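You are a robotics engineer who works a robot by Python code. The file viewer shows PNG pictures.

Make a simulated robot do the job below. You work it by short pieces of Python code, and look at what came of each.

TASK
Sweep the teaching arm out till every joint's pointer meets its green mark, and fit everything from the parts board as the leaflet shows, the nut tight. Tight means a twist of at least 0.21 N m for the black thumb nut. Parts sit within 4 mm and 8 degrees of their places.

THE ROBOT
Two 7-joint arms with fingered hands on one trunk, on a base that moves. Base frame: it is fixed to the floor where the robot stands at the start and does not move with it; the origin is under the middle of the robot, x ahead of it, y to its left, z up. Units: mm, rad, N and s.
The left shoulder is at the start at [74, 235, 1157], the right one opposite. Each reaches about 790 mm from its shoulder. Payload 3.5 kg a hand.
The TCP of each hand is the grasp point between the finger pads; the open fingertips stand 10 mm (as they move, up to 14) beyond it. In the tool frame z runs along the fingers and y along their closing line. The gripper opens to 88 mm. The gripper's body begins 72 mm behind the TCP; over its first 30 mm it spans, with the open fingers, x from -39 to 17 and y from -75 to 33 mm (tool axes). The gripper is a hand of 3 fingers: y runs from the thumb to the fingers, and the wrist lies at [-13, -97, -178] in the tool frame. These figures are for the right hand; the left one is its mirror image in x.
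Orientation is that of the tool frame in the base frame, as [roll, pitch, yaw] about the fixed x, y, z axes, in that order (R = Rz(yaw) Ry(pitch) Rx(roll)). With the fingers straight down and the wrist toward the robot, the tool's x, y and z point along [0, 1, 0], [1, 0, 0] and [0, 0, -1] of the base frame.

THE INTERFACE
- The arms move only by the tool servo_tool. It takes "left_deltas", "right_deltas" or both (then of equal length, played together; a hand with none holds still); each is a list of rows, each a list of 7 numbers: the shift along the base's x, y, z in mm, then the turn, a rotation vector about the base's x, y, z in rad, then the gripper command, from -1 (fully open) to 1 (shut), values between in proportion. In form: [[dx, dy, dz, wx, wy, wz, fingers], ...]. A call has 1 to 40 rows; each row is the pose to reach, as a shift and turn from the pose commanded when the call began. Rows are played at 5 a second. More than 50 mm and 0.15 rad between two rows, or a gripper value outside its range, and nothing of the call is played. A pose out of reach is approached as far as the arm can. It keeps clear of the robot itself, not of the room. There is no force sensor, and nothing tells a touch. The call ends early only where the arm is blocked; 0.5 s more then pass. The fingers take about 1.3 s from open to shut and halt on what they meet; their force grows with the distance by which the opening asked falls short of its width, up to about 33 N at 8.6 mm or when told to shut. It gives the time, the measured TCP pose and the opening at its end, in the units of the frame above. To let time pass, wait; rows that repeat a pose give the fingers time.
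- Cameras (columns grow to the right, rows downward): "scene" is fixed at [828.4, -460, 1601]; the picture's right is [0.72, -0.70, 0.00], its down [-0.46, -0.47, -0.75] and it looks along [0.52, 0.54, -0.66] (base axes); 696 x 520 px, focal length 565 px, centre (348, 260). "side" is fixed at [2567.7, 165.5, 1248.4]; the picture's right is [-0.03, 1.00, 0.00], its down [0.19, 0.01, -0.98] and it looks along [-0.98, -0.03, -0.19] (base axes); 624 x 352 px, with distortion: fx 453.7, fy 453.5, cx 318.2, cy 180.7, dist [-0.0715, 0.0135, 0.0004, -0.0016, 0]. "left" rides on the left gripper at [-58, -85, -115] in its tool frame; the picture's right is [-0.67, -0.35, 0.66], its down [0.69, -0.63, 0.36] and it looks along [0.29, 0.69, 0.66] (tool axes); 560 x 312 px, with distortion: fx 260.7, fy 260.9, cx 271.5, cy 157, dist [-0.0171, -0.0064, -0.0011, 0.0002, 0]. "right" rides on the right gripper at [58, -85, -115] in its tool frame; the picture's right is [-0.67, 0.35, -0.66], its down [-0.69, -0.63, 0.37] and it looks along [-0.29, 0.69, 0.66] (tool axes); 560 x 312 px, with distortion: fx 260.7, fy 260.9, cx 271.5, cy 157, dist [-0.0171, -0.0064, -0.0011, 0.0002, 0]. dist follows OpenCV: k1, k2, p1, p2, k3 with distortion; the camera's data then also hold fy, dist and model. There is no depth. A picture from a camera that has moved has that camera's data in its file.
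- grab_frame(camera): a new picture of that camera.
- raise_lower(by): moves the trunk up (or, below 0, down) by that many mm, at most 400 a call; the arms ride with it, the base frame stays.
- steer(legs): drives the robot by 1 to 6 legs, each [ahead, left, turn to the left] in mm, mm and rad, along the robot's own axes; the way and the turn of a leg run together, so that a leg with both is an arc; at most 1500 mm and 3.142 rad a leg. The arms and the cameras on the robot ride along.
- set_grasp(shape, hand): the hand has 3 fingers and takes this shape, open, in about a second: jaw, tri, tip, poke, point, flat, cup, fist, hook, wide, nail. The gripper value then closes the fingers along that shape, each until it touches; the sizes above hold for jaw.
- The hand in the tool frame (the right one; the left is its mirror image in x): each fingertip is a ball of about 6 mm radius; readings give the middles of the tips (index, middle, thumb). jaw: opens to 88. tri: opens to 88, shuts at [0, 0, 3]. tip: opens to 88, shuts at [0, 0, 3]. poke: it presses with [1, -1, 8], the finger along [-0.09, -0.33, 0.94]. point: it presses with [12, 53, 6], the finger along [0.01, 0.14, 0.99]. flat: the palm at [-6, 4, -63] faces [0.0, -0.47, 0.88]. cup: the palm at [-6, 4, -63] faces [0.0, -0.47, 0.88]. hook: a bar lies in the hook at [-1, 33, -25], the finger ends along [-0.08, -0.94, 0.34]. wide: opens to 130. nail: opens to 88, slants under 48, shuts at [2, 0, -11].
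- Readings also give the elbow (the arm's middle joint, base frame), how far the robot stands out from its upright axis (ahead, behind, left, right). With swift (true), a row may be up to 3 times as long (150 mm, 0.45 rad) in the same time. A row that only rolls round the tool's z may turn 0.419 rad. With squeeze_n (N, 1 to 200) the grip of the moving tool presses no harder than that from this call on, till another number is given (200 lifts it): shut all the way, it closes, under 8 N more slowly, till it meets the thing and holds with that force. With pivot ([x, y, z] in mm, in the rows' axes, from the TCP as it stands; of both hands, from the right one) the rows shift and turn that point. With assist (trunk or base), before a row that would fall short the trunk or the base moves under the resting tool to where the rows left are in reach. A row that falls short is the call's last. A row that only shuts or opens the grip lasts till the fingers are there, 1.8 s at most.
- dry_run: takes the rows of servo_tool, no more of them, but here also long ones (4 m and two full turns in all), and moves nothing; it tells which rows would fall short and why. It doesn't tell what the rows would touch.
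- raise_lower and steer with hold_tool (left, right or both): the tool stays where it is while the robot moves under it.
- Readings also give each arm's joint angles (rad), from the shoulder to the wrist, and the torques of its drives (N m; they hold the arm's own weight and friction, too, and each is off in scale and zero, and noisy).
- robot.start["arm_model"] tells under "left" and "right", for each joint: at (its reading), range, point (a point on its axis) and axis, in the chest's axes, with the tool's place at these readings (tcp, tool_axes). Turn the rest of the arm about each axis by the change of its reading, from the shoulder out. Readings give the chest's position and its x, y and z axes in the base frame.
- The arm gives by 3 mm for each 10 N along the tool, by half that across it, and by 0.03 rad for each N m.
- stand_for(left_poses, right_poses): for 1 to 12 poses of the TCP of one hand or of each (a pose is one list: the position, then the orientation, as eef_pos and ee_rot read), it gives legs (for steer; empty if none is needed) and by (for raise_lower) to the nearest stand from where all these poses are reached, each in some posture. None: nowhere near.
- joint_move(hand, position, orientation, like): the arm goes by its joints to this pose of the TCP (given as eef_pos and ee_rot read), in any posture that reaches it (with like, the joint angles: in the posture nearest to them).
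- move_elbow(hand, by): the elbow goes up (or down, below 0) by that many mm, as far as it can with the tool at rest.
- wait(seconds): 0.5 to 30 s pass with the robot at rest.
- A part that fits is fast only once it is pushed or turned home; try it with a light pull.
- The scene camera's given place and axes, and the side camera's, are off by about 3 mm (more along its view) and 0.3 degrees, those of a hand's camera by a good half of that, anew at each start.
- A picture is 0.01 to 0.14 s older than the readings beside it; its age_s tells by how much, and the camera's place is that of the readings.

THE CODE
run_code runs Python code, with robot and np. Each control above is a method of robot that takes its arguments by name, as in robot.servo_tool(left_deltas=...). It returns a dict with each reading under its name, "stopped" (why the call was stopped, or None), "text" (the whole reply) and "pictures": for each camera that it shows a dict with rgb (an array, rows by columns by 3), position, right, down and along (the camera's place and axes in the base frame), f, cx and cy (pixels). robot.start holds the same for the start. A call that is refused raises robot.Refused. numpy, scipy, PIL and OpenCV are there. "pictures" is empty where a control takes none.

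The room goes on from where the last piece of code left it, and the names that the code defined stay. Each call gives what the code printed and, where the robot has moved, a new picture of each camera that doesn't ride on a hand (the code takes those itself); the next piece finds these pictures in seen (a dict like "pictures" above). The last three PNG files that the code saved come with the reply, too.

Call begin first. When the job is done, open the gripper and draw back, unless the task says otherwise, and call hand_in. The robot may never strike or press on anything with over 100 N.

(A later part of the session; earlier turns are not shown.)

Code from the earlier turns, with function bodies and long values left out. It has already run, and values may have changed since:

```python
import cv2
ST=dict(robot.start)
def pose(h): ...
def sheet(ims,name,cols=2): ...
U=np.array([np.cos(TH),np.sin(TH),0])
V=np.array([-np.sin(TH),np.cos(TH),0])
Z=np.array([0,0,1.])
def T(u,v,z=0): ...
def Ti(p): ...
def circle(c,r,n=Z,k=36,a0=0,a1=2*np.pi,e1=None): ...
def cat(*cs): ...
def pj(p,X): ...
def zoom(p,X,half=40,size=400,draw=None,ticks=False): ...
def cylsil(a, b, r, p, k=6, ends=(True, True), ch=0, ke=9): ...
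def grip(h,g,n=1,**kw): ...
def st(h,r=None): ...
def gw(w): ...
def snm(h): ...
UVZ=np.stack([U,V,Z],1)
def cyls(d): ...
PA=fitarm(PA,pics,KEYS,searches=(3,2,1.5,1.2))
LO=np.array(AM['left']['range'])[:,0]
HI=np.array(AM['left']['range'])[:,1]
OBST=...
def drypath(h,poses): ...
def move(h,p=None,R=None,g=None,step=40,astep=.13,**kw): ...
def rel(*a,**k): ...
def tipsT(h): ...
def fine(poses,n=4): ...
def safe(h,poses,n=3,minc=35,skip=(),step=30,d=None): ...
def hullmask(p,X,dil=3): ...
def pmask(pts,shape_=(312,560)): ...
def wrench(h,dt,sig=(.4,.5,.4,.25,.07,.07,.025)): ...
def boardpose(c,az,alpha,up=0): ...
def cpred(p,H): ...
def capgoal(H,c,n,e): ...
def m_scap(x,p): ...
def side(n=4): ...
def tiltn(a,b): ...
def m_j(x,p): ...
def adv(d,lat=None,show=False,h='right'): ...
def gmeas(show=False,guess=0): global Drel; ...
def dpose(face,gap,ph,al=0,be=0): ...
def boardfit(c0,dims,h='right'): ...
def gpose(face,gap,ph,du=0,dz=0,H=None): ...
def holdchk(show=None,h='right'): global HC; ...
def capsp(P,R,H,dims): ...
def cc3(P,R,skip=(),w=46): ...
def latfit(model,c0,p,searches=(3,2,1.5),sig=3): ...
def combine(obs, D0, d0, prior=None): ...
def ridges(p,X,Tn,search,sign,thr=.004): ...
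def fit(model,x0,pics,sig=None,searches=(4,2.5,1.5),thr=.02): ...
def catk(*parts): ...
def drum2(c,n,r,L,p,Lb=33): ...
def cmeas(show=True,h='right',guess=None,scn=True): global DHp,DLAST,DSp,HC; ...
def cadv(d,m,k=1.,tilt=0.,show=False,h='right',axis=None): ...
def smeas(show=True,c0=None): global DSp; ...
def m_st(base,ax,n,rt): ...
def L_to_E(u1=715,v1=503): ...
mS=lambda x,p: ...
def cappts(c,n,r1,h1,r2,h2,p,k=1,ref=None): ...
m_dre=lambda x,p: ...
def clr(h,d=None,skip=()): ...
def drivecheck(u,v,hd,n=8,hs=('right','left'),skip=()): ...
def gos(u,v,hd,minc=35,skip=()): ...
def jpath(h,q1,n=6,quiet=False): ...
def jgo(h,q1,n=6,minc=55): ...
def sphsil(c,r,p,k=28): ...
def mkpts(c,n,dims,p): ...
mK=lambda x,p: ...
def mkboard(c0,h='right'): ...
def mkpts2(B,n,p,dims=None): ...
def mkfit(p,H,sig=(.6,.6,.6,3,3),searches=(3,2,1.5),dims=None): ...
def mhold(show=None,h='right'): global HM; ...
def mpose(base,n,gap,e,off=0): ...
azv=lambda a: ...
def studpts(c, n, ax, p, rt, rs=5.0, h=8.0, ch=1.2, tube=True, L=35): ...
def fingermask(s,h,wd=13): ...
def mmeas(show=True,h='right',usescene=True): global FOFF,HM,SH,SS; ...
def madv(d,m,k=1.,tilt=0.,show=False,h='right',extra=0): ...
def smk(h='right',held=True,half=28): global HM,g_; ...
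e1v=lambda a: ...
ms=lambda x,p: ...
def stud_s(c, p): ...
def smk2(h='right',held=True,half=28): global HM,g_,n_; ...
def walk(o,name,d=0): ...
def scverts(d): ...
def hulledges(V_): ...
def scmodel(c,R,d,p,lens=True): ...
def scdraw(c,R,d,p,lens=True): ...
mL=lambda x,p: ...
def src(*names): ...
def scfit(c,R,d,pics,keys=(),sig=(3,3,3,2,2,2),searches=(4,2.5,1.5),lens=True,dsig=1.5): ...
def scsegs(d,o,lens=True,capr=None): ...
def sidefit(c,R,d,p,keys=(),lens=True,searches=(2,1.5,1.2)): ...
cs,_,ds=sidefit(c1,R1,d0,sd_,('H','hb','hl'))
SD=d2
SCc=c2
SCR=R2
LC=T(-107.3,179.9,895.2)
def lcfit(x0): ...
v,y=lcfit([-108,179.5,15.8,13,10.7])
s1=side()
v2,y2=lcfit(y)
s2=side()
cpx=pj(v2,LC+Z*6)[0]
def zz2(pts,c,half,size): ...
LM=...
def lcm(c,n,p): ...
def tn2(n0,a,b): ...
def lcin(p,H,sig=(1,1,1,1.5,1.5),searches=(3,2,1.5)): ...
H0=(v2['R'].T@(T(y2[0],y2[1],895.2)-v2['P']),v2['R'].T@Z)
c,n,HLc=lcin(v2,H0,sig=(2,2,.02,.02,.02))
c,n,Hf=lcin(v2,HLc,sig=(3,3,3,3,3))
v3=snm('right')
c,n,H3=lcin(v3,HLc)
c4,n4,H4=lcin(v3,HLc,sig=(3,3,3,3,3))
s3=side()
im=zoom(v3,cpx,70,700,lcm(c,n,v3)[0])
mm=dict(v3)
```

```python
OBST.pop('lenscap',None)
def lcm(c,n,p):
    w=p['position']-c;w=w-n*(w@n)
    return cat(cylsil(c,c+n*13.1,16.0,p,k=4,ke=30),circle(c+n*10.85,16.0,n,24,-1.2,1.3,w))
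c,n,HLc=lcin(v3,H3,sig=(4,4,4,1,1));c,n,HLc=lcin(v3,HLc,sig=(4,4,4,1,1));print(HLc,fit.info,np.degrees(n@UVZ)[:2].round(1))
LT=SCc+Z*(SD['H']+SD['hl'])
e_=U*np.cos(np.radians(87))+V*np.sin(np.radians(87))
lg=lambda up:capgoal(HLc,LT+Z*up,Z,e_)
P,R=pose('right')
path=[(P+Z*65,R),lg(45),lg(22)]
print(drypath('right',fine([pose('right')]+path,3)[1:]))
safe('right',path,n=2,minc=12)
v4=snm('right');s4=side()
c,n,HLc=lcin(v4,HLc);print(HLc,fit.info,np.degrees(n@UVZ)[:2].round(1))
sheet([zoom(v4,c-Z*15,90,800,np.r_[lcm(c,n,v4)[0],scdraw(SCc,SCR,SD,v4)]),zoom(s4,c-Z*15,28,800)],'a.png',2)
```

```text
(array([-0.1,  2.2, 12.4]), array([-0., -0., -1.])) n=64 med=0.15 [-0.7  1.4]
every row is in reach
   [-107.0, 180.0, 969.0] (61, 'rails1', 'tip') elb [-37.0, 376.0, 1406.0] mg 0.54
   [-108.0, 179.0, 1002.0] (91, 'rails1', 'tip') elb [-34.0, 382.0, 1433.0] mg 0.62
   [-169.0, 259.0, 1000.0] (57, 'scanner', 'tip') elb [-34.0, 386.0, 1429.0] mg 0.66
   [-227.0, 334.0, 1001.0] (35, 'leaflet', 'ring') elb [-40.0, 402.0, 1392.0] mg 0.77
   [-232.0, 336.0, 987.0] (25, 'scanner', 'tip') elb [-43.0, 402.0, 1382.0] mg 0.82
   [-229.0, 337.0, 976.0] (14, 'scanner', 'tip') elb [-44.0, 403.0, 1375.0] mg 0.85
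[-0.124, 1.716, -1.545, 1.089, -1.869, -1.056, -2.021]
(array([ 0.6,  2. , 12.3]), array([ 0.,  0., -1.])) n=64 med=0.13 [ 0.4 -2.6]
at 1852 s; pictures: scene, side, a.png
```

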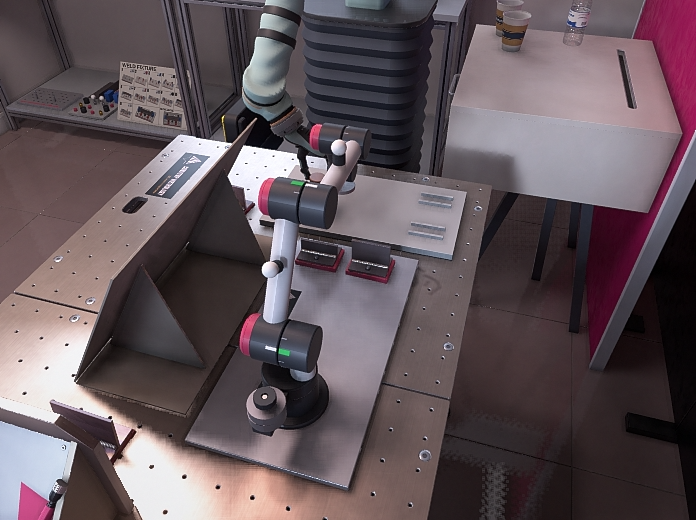

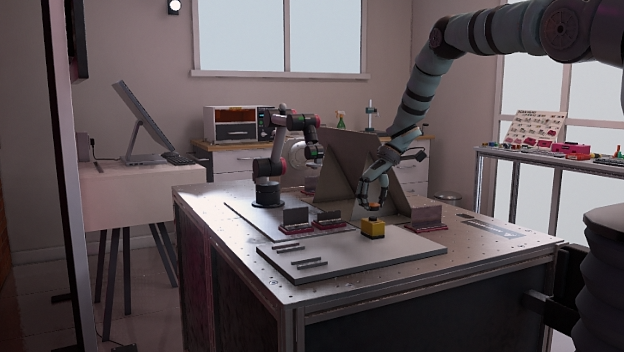

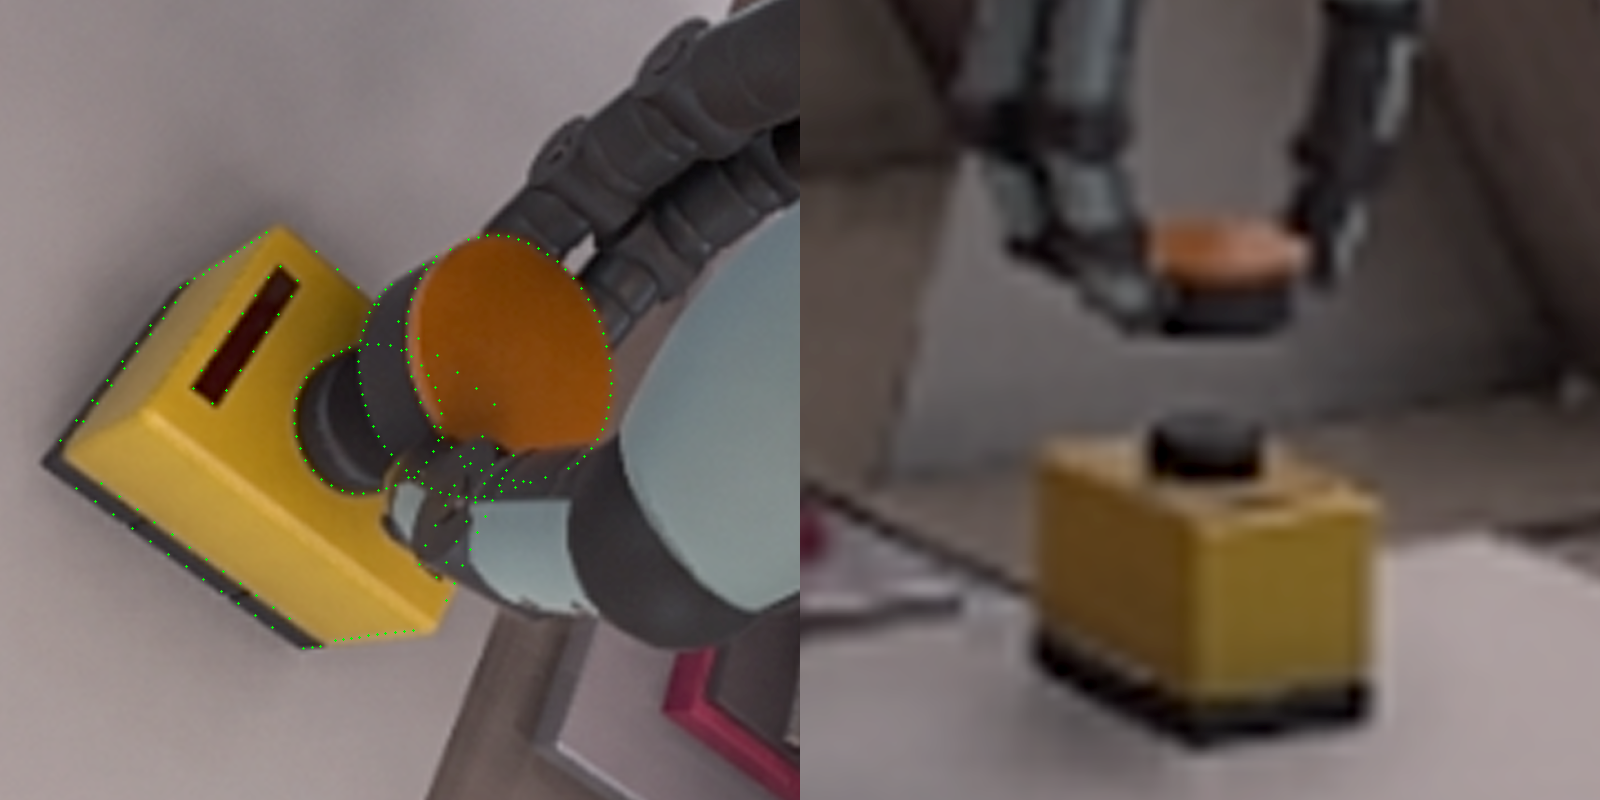

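```python
NL0=v2['R'].T@Z
HLc=(HLc[0],NL0)
SSc=cs.copy()
def lcmask(p,c,n,dil=2): return hullmask(p,np.r_[circle(c,16,n)[0],circle(c+n*13,16,n)[0]],dil)
def lmeas(show=True):
    global HLc,SCc,SCR,SSc,DL
    p=snm('right');c,n,H=lcin(p,HLc,sig=(1,1,1,.4,.4),searches=(2.5,1.5,1.2));i1=fit.info;HLc=(H[0],NL0)
    q=dict(p);q['mask']=lcmask(p,c,n,3)|cv2.dilate(LM.astype('u1'),np.ones((5,5),'u1')).astype(bool)
    SCc,SCR,_=scfit(SCc,SCR,SD,[q],(),sig=(2,2,2,.15,.15,1),searches=(3,2,1.5,1.2));i2=fit.info
    Ln=SCc+SCR[:,2]*(SD['H']+SD['hl']);d0=c-Ln
    s=side(6);s1=dict(s);s1['mask']=lcmask(s,SSc+Z*49.4+d0,Z,1)
    f_=scmodel(SSc,SCR,SD,s,False);SSc,i3=latfit(lambda c_,p_:f_(c_,SCR,SD),SSc,s1,searches=(2,1.5,1.2),sig=2);Ls=SSc+Z*(SD['H']+SD['hl'])
    Cs,i4=latfit(lambda c_,p_:lcm(c_,n,p_),Ls+d0,s,searches=(2,1.5,1.2),sig=3)
    rr=(Ln-p['position'])/np.linalg.norm(Ln-p['position'])
    d,res,sg=combine([(p,Ln,c,.2),(s,Ls,Cs,.6)],Ln,d0,prior=[(rr,rr@d0,1.5)]);DL=d
    print('d',(d@UVZ).round(1).tolist(),'hand',(d0@UVZ).round(1).tolist(),'side',((Cs-Ls)@UVZ).round(1).tolist(),'res',res.round(1).tolist(),'n',np.degrees(n@UVZ)[:2].round(1).tolist(),'H',HLc[0].round(1).tolist(),'sc',Ti(SCc),'%.1f'%np.degrees(np.arctan2(SCR[:,0]@V,SCR[:,0]@U)),i1,i2,i3,i4,'w',ST['right_grip_width'])
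    if show: sheet([zoom(p,c-Z*10,80,800,np.r_[lcm(c,n,p)[0],scdraw(SCc,SCR,SD,p)]),zoom(s,Ls,22,800,np.r_[lcm(Cs,n,s)[0],scdraw(SSc,SCR,SD,s)])],'a.png',2)
    return d@UVZ
d=lmeas();d=lmeas()
```

```text
d [0.7, -0.6, 20.1] hand [1.5, 0.4, 21.5] side [0.2, -1.9, 20.9] res [0.1, -0.9, 2.3, 1.2, 1.2] n [0.4, -2.3] H [0.6, 2.1, 12.3] sc [-229.2  334.6  893.2] -1.0 n=64 med=0.12 n=95 med=0.10 n=114 med=0.25 n=90 med=0.18 w 24.4
d [0.8, -0.7, 20.1] hand [1.5, 0.3, 21.4] side [0.1, -2.0, 20.9] res [0.1, -0.9, 2.4, 1.3, 1.2] n [0.4, -2.3] H [0.6, 2.1, 12.3] sc [-229.1  334.6  893.3] -1.0 n=64 med=0.14 n=95 med=0.11 n=114 med=0.24 n=90 med=0.19 w 24.4
at 1852 s; pictures: a.png
```

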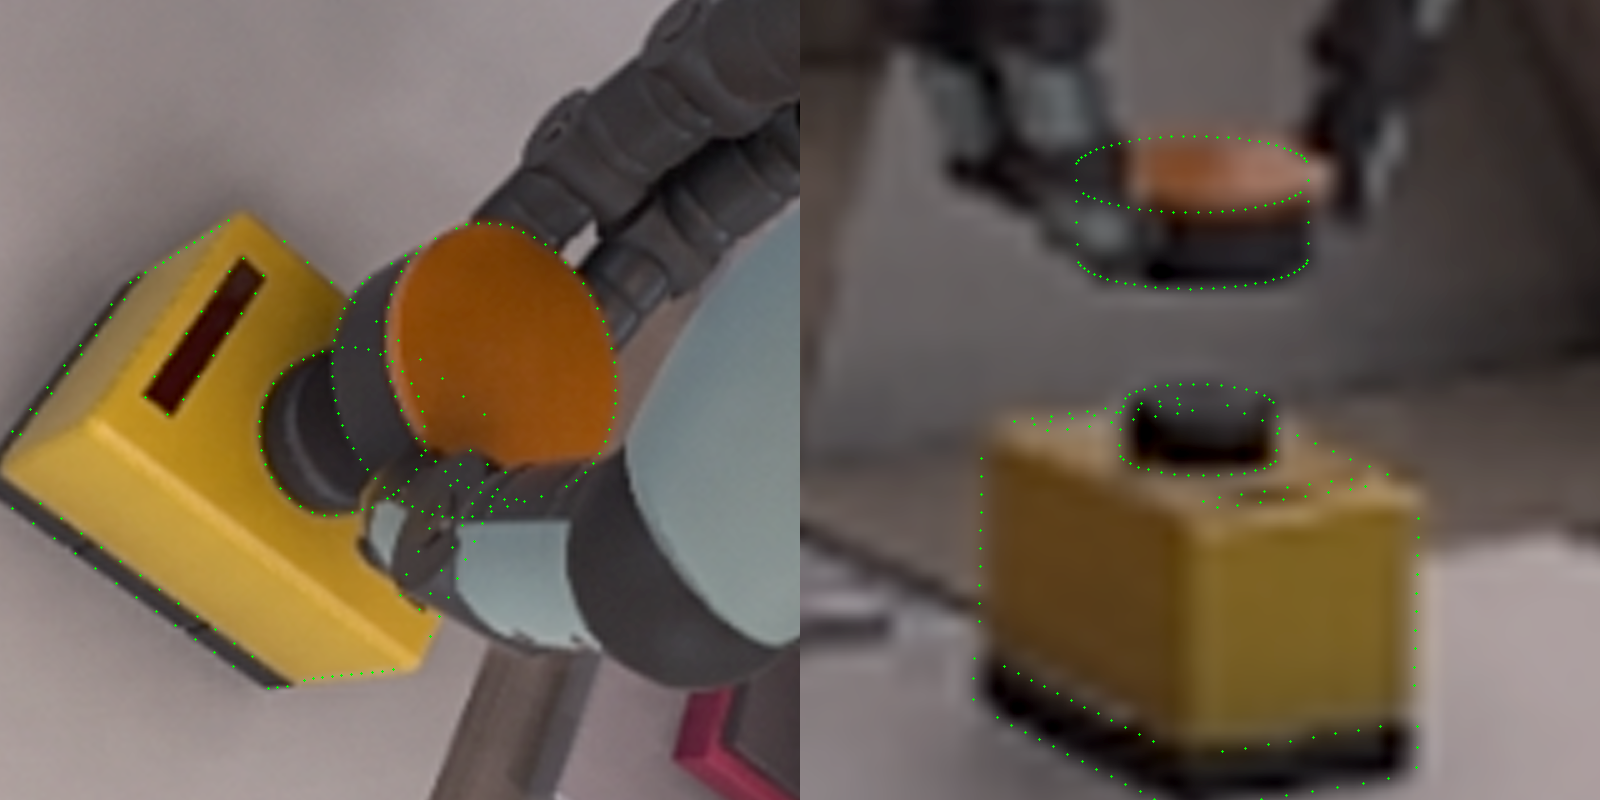

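```python
P,R=pose('right');c,n=P+R@HLc[0],R@HLc[1];w=np.cross(n,Z);print(np.degrees(w@UVZ))
vv=UVZ@np.array([-1.2,.1,-14])+np.cross(w,P-c)
rel('right',vv,w,tf=False,n=5);d=lmeas()
```

```text
[-1.7 -0.4  0. ]
right T [-229.7  337.5  962.3] rpy [3.141, -0.003, 0.448] w 24.2 stop None
d [-0.7, -0.0, 6.9] hand [0.2, 1.1, 8.3] side [-1.8, -1.8, 8.3] res [0.2, -1.4, 3.5, 2.2, 1.3] n [-0.9, -0.7] H [0.4, 1.9, 12.0] sc [-229.6  334.5  892.8] -1.0 n=64 med=0.16 n=83 med=0.09 n=116 med=0.29 n=91 med=0.28 w 24.2
at 1853 s; pictures: scene, side, a.png
```

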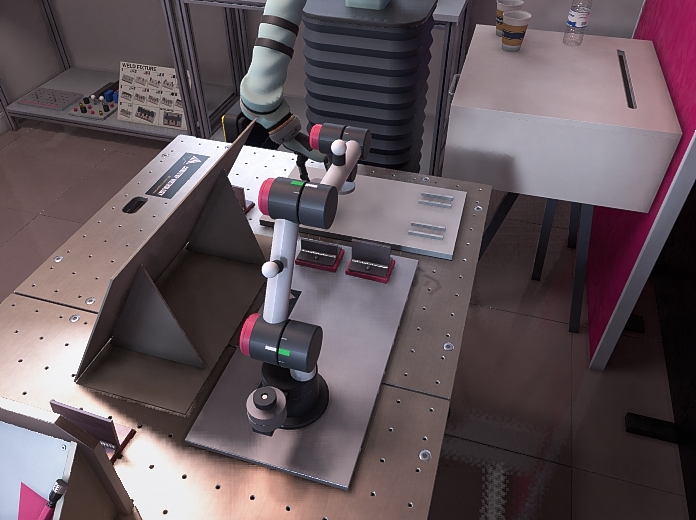

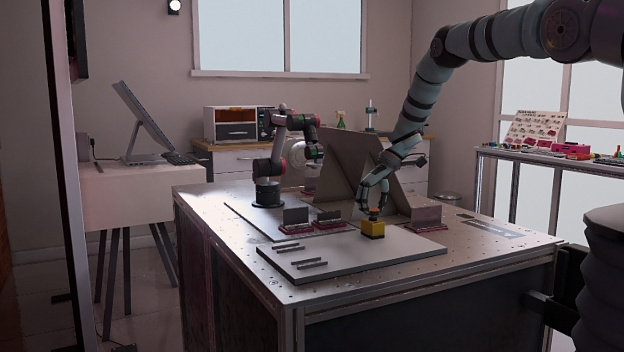

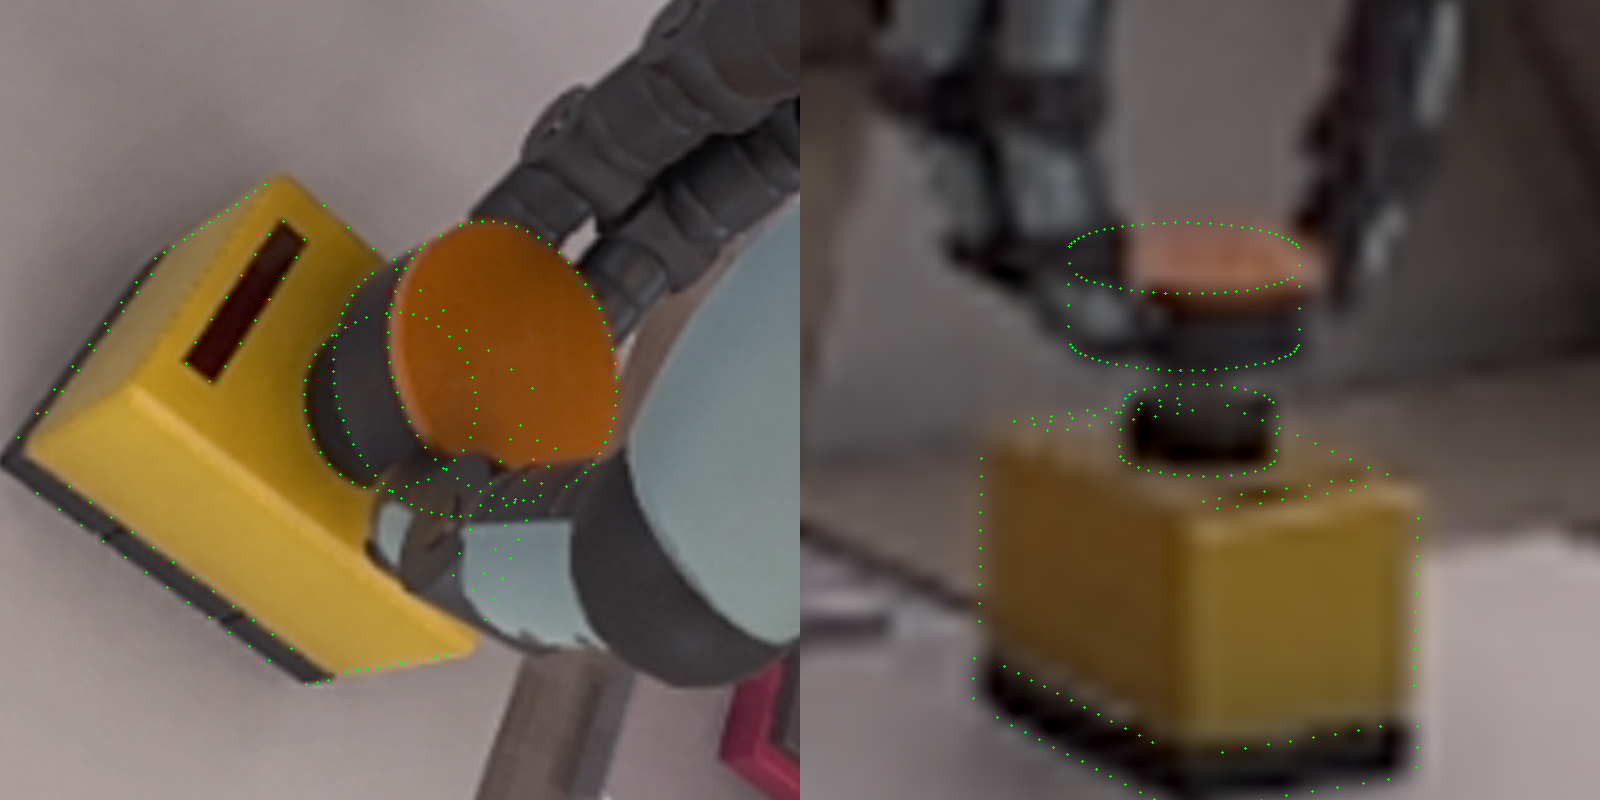

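```python
rel('right',(0,-.7,-4.5),n=3,quiet=True);d=lmeas(False);tq0=np.array(ST['right_joint torques'])
for k in range(3):
    rel('right',(0,0,-2),n=2,quiet=True);d=lmeas(k==2);F=wrench('right',np.array(ST['right_joint torques'])-tq0);print('   F',F)
    if abs(F[0][2])>5: d=lmeas();break
```

```text
d [-0.5, -0.5, 2.1] hand [0.4, 0.7, 3.6] side [-1.2, -2.0, 3.1] res [0.1, -1.0, 2.7, 1.5, 1.4] n [-0.9, -0.7] H [0.4, 1.8, 12.0] sc [-229.1  334.2  893.8] -0.8 n=63 med=0.19 n=73 med=0.14 n=102 med=0.29 n=90 med=0.36 w 24.2
d [0.2, -1.2, -0.2] hand [1.2, 0.3, 1.7] side [-0.6, -2.8, 0.9] res [0.1, -1.1, 3.0, 1.6, 1.7] n [-0.9, -0.4] H [0.4, 1.7, 11.9] sc [-228.8  333.5  893.8] -0.9 n=64 med=0.18 n=72 med=0.15 n=95 med=0.29 n=89 med=0.26 w 24.2
   F (array([0.2, 0.8, 1.4]), array([-0.1,  0. ,  0. ]))
d [-0.5, -0.9, -1.8] hand [0.5, 0.5, -0.0] side [-1.3, -2.6, -0.6] res [0.1, -1.2, 3.1, 1.8, 1.6] n [-0.5, -0.4] H [0.2, 2.1, 12.2] sc [-228.5  334.2  893.1] -0.9 n=64 med=0.12 n=71 med=0.17 n=91 med=0.25 n=81 med=0.22 w 24.2
   F (array([-0.3,  0.3,  0.5]), array([ 0.1, -0. ,  0. ]))
d [-0.5, -1.3, -3.6] hand [0.6, 0.2, -1.8] side [-1.3, -3.0, -2.5] res [0.1, -1.2, 3.1, 1.7, 1.7] n [-1.0, -0.2] H [0.1, 2.3, 12.5] sc [-229.1  334.6  892.8] -0.9 n=64 med=0.12 n=71 med=0.15 n=92 med=0.21 n=91 med=0.33 w 24.6
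   F (array([-0.4, -0.1,  0.2]), array([ 0., -0.,  0.]))
at 1857 s; pictures: scene, side, a.png
```

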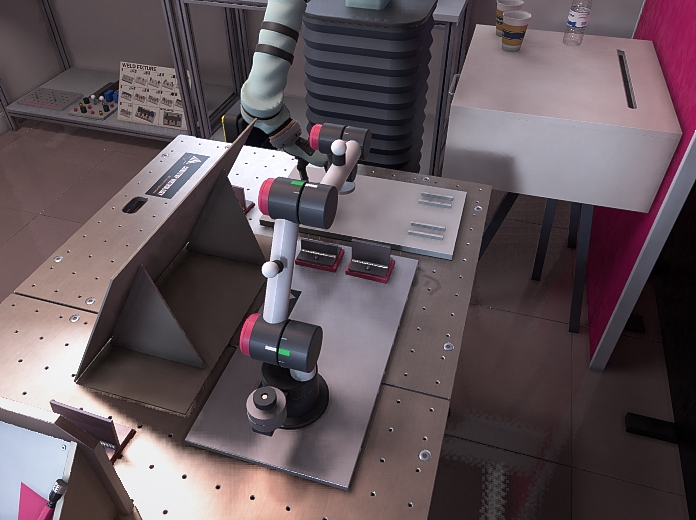

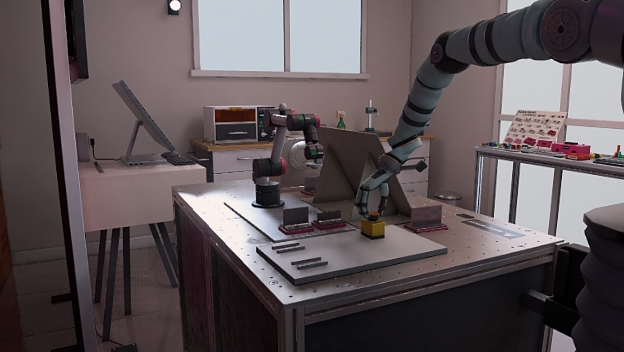

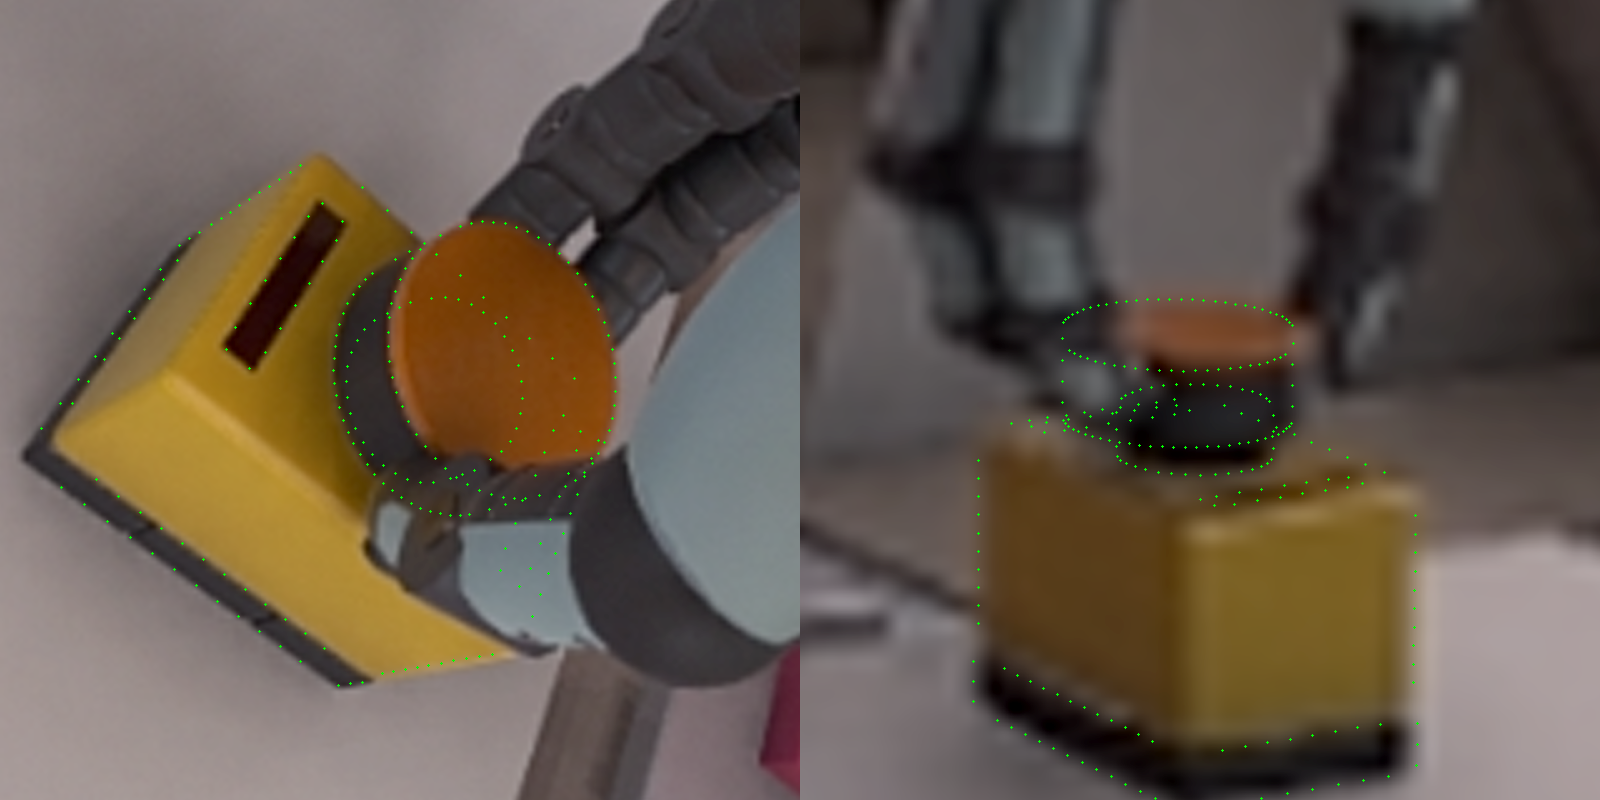

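```python
for k in range(7):
    rel('right',(0,0,-1.5),n=2,quiet=True);d=lmeas(False);F=wrench('right',np.array(ST['right_joint torques'])-tq0);print('   F',F,tipsT('right')[:,2])
    if abs(F[0][2])>6.5: break
d=lmeas()
```

```text
d [-0.4, -0.8, -5.6] hand [0.9, 1.0, -3.2] side [-1.1, -2.7, -4.6] res [0.1, -1.1, 3.2, 1.5, 2.3] n [-0.7, 0.0] H [0.2, 2.0, 11.9] sc [-229.8  333.5  892.7] -1.0 n=64 med=0.13 n=70 med=0.13 n=90 med=0.19 n=91 med=0.36 w 25.1
   F (array([0.2, 0.4, 1.1]), array([ 0.1, -0. , -0. ])) [947.5 947.1 948.5]
d [-0.4, -1.1, -6.2] hand [0.9, 0.7, -3.9] side [-1.3, -3.1, -4.9] res [0.1, -1.3, 3.6, 1.9, 2.1] n [-1.6, -0.2] H [0.4, 1.8, 11.7] sc [-228.7  334.   893.2] -0.8 n=63 med=0.12 n=70 med=0.12 n=91 med=0.20 n=92 med=0.25 w 25.1
   F (array([-0.1,  0.3,  0.4]), array([-0., -0.,  0.])) [946.6 946.2 947.7]
d [-0.2, -0.7, -7.8] hand [0.8, 0.8, -5.9] side [-1.2, -2.5, -6.5] res [0.1, -1.2, 3.3, 1.9, 1.7] n [-1.7, -0.0] H [0.4, 1.8, 11.8] sc [-229.2  334.6  892.8] -0.8 n=64 med=0.15 n=70 med=0.13 n=89 med=0.28 n=91 med=0.34 w 25.1
   F (array([0.7, 1.1, 1.9]), array([-0.1, -0. , -0. ])) [944.  943.6 945.1]
d [-0.6, -0.6, -8.1] hand [0.6, 1.1, -5.9] side [-1.3, -2.3, -7.0] res [0.1, -1.1, 3.0, 1.5, 2.0] n [0.1, 0.1] H [0.3, 1.6, 11.2] sc [-228.5  332.9  893.4] -0.9 n=62 med=0.12 n=70 med=0.13 n=89 med=0.27 n=90 med=0.32 w 25.0
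   F (array([ 0. ,  0.1, -2.5]), array([0., 0., 0.])) [944.8 944.8 945.9]
d [-0.5, -0.6, -8.1] hand [0.7, 1.1, -5.9] side [-0.9, -2.1, -7.3] res [0.1, -0.9, 2.5, 1.1, 1.9] n [0.1, 0.2] H [-0.0, 1.7, 10.7] sc [-229.5  333.3  893. ] -1.0 n=59 med=0.12 n=70 med=0.12 n=89 med=0.23 n=90 med=0.34 w 25.5
   F (array([ 2.9,  0.5, -4.4]), array([-0.1,  0.1, -0.1])) [944.3 944.3 945.3]
d [-0.4, -0.5, -8.0] hand [0.7, 0.9, -6.1] side [-0.9, -2.0, -7.1] res [0.1, -0.9, 2.6, 1.3, 1.7] n [0.1, 0.2] H [0.0, 1.7, 10.5] sc [-229.5  333.9  892.7] -1.0 n=58 med=0.14 n=70 med=0.13 n=89 med=0.25 n=90 med=0.35 w 25.4
   F (array([ 1.7, -0.3, -6.1]), array([-0. , -0.1,  0. ])) [943.2 943.2 944.2]
d [-0.3, -0.4, -7.9] hand [0.6, 0.8, -6.3] side [-0.7, -1.6, -7.2] res [0.1, -0.7, 2.0, 0.9, 1.4] n [-0.2, 0.3] H [-0.2, 1.7, 10.4] sc [-228.3  333.3  893.2] -0.8 n=59 med=0.12 n=70 med=0.21 n=89 med=0.22 n=89 med=0.33 w 25.6
   F (array([ 2.7,  0.2, -9.7]), array([-0.2,  0.1, -0. ])) [942.9 943.7 943.9]
d [-0.3, -0.4, -7.9] hand [0.5, 0.7, -6.4] side [-0.7, -1.6, -7.2] res [0.1, -0.7, 2.0, 1.0, 1.4] n [-0.1, 0.3] H [-0.2, 1.7, 10.4] sc [-228.3  333.3  893.4] -0.8 n=59 med=0.13 n=70 med=0.20 n=89 med=0.22 n=89 med=0.34 w 25.6
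at 1861 s; pictures: scene, side, a.png
```

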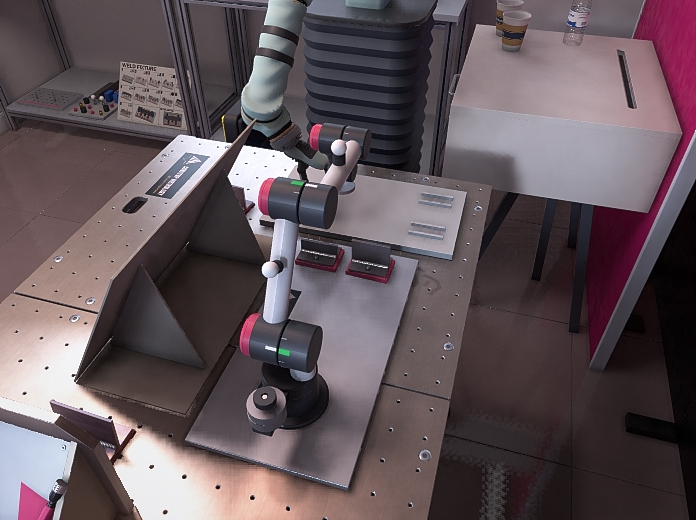

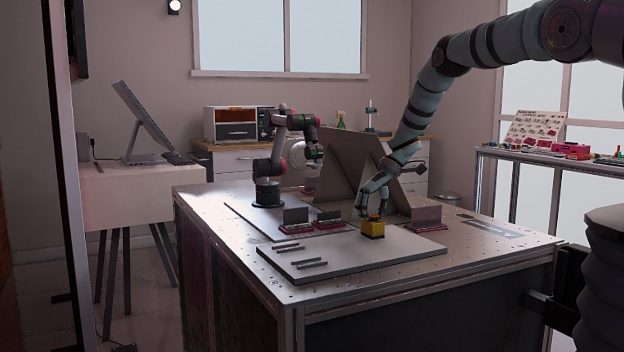

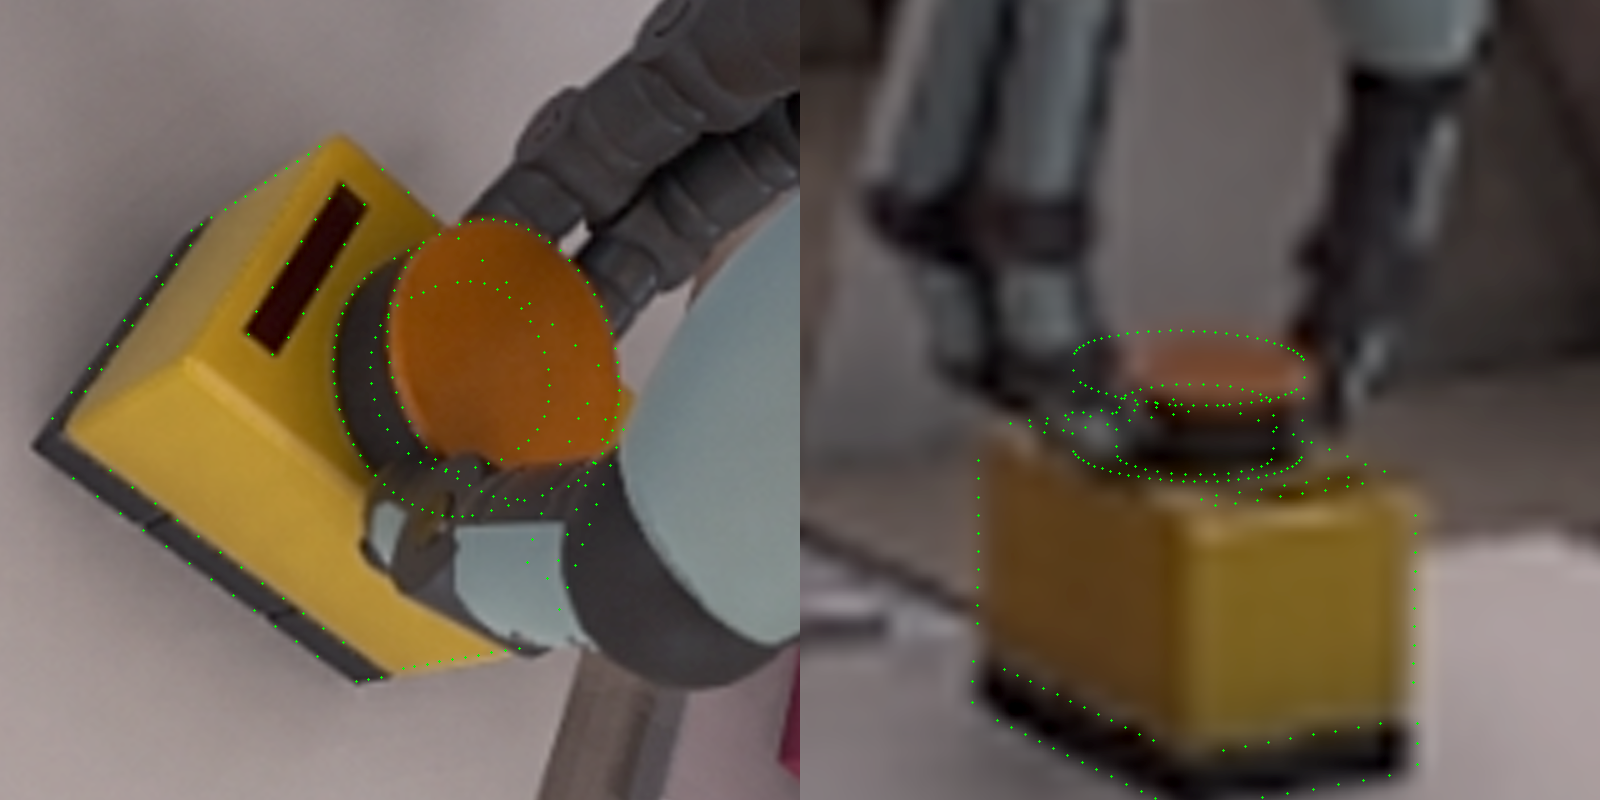

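```python
for k in range(5):
    rel('right',(0,0,2),n=2,quiet=True);d=lmeas(k==4);F=wrench('right',np.array(ST['right_joint torques'])-tq0);print('   F',F,tipsT('right')[:,2])
```

```text
d [-0.5, -0.5, -8.0] hand [0.5, 0.8, -6.3] side [-1.1, -2.0, -7.1] res [0.1, -1.0, 2.7, 1.4, 1.6] n [0.2, 0.2] H [-0.1, 1.6, 10.6] sc [-228.3  333.3  893.4] -0.8 n=59 med=0.13 n=70 med=0.13 n=89 med=0.22 n=88 med=0.33 w 25.6
   F (array([ 1.4,  0.3, -4.8]), array([-0.1,  0.1,  0. ])) [943.3 944.1 944.3]
d [-0.5, -0.6, -8.1] hand [0.6, 0.9, -6.1] side [-1.0, -2.1, -7.3] res [0.1, -0.9, 2.6, 1.2, 1.8] n [0.0, 0.2] H [0.1, 1.5, 10.8] sc [-229.1  333.   893.3] -0.8 n=60 med=0.12 n=70 med=0.17 n=89 med=0.24 n=90 med=0.36 w 25.5
   F (array([ 0.6, -0.1, -2.7]), array([-0.1, -0. ,  0. ])) [943.5 944.3 944.6]
d [-0.3, -0.4, -7.9] hand [0.7, 1.0, -6.0] side [-0.6, -1.6, -7.3] res [0.0, -0.6, 1.9, 0.7, 1.7] n [0.2, 0.2] H [0.7, 1.5, 11.3] sc [-227.1  333.2  893.8] -2.6 n=64 med=0.13 n=70 med=0.16 n=87 med=0.22 n=87 med=0.30 w 25.0
   F (array([0.6, 0.4, 0.9]), array([-0. ,  0.1,  0. ])) [945.2 943.9 945.1]
d [-0.4, -0.2, -7.8] hand [0.8, 1.4, -5.6] side [-0.5, -1.4, -7.4] res [0.0, -0.5, 1.7, 0.4, 2.0] n [0.3, -0.1] H [0.8, 1.4, 11.3] sc [-228.   333.9  895.7] -3.0 n=64 med=0.12 n=70 med=0.16 n=79 med=0.20 n=91 med=0.27 w 24.6
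   F (array([1. , 1. , 3.8]), array([-0. ,  0. , -0.1])) [947.9 946.6 947.8]
d [-0.6, -0.5, -8.2] hand [0.7, 1.2, -5.9] side [-1.3, -2.3, -7.2] res [0.1, -1.1, 3.1, 1.5, 2.1] n [0.2, 0.1] H [0.7, 1.5, 11.4] sc [-228.   333.7  897.5] -2.8 n=64 med=0.12 n=70 med=0.14 n=83 med=0.19 n=89 med=0.30 w 24.6
   F (array([-0.1,  0.6,  1.8]), array([-0. ,  0.1, -0. ])) [950.1 948.8 949.9]
at 1865 s; pictures: scene, side, a.png
```

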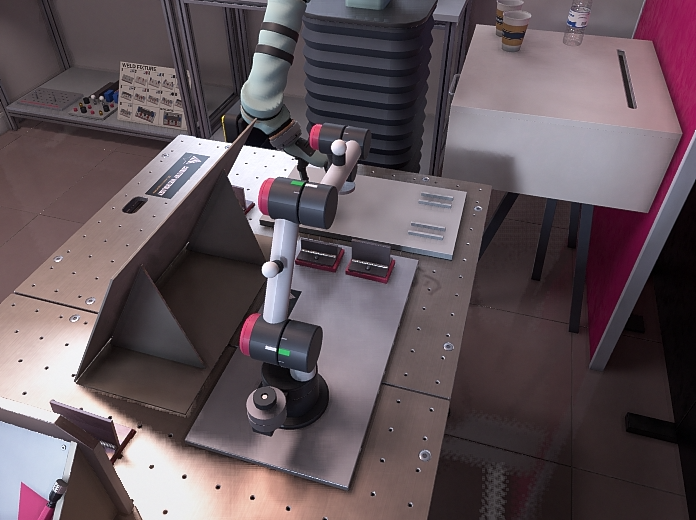

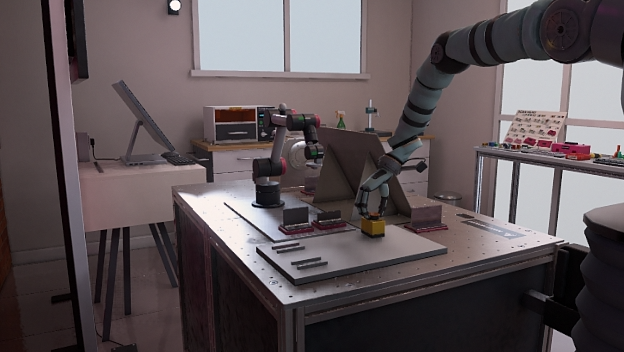

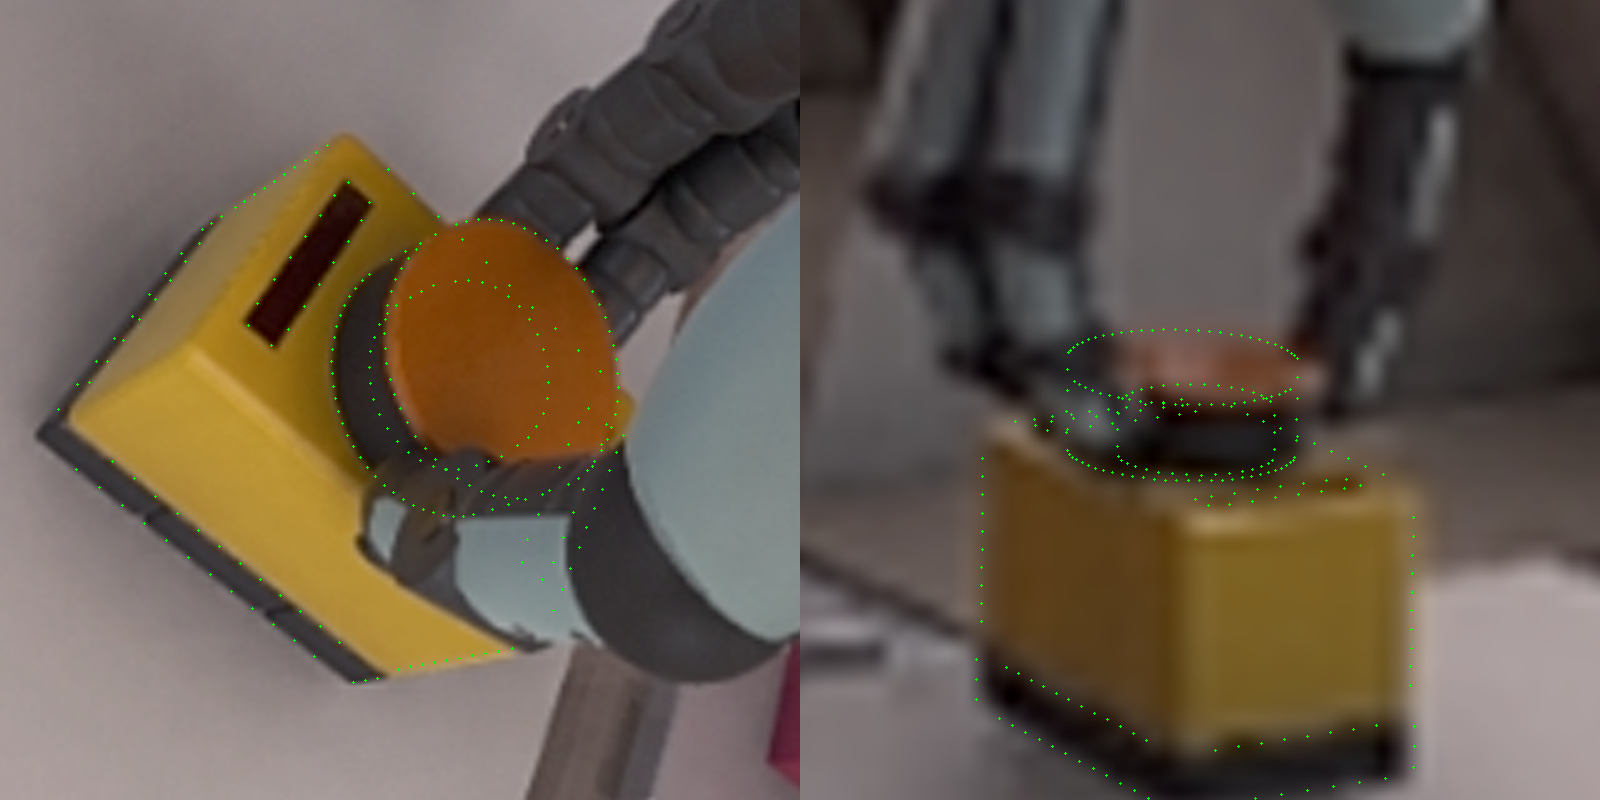

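```python
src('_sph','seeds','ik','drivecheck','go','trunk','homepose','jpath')
print(ST['chest'] if 'chest' in ST else [k for k in ST if 'chest' in k or 'base' in k or 'trunk' in k])
print(LO,HI)
for k,v_ in OBST.items(): print(k,v_)
print([(c[0],Ti(c[1]).round(),Ti(c[2]).round(),c[3]) for c in cyls(PA)])
```

```text
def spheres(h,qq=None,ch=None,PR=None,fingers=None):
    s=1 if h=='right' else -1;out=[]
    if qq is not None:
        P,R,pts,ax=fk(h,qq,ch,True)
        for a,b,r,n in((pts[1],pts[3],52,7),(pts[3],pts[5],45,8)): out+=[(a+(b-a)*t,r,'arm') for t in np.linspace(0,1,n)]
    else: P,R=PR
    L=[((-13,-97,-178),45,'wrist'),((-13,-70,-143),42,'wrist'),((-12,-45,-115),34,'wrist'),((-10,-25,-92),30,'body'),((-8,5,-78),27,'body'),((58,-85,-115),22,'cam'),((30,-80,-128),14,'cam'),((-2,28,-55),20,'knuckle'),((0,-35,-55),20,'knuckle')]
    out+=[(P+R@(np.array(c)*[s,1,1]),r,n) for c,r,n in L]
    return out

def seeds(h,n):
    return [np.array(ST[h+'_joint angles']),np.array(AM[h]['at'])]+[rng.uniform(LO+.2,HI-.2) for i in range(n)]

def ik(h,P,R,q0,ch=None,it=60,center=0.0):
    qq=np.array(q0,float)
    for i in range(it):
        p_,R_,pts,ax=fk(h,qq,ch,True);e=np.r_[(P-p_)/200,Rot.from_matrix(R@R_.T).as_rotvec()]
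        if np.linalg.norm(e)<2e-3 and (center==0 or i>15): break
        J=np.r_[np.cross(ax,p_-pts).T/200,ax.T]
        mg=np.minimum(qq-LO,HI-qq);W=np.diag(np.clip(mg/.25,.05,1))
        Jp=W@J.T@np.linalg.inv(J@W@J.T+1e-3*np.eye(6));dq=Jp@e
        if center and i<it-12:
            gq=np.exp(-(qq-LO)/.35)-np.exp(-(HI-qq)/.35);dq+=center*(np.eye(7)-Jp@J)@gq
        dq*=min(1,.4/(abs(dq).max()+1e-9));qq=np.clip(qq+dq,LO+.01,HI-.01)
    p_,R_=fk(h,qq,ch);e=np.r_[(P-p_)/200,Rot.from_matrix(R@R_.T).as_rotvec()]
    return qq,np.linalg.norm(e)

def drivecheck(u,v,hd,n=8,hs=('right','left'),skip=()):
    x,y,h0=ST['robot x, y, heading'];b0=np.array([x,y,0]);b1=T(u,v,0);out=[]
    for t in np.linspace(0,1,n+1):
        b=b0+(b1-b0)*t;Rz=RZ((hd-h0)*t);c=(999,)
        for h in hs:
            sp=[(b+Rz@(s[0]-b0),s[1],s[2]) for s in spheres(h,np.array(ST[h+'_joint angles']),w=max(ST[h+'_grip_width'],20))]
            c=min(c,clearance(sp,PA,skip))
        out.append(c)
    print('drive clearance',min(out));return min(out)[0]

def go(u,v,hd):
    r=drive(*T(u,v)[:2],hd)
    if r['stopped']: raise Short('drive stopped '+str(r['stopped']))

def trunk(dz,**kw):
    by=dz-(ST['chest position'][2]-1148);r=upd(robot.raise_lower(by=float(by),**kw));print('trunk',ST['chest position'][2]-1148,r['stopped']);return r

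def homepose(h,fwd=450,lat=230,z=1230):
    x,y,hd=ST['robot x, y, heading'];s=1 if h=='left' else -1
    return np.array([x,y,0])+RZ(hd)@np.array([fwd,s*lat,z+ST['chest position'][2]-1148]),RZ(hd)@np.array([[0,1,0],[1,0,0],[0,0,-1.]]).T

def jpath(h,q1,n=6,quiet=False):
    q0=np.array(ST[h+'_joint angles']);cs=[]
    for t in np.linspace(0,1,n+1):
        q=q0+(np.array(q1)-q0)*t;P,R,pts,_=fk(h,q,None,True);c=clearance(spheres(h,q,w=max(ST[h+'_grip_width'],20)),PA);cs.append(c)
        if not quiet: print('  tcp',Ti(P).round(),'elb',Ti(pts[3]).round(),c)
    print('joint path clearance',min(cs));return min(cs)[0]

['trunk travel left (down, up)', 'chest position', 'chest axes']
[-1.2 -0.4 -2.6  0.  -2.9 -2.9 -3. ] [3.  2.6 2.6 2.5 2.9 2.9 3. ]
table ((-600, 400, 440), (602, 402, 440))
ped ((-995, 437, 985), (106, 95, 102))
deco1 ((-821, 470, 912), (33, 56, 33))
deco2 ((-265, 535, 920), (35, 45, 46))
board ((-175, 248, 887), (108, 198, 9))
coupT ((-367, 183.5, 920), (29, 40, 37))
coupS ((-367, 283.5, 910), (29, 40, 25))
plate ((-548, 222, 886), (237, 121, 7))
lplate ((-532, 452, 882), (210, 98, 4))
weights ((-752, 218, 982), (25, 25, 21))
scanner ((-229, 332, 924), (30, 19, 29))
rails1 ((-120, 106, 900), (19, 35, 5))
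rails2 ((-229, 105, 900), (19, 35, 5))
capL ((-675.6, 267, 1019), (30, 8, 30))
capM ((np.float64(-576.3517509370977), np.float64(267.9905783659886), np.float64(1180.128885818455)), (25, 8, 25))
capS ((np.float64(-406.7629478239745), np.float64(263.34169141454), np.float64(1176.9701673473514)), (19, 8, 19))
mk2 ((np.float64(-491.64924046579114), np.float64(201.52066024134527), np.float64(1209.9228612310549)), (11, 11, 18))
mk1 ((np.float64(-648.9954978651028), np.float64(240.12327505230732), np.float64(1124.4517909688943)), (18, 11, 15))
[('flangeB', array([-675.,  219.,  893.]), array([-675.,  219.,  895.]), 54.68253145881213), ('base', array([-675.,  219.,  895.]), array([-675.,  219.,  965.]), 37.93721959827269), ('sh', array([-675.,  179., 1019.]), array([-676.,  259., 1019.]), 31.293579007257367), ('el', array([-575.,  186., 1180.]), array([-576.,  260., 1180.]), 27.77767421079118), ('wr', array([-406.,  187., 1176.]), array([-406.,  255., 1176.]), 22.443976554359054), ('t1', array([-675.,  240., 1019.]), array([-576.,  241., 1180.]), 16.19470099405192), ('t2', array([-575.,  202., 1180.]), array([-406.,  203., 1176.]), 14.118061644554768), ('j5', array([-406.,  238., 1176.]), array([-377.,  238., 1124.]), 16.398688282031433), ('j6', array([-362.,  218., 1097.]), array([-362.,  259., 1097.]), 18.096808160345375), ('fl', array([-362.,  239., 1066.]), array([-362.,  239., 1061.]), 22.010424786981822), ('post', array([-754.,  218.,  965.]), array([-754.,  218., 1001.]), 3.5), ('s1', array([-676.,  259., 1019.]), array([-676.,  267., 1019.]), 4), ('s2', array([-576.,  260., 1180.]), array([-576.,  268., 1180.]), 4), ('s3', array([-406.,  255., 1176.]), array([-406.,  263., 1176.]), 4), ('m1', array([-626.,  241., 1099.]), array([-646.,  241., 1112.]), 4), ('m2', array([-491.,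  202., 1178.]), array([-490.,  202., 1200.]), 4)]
at 1865 s; pictures: none, as the robot has not moved
```

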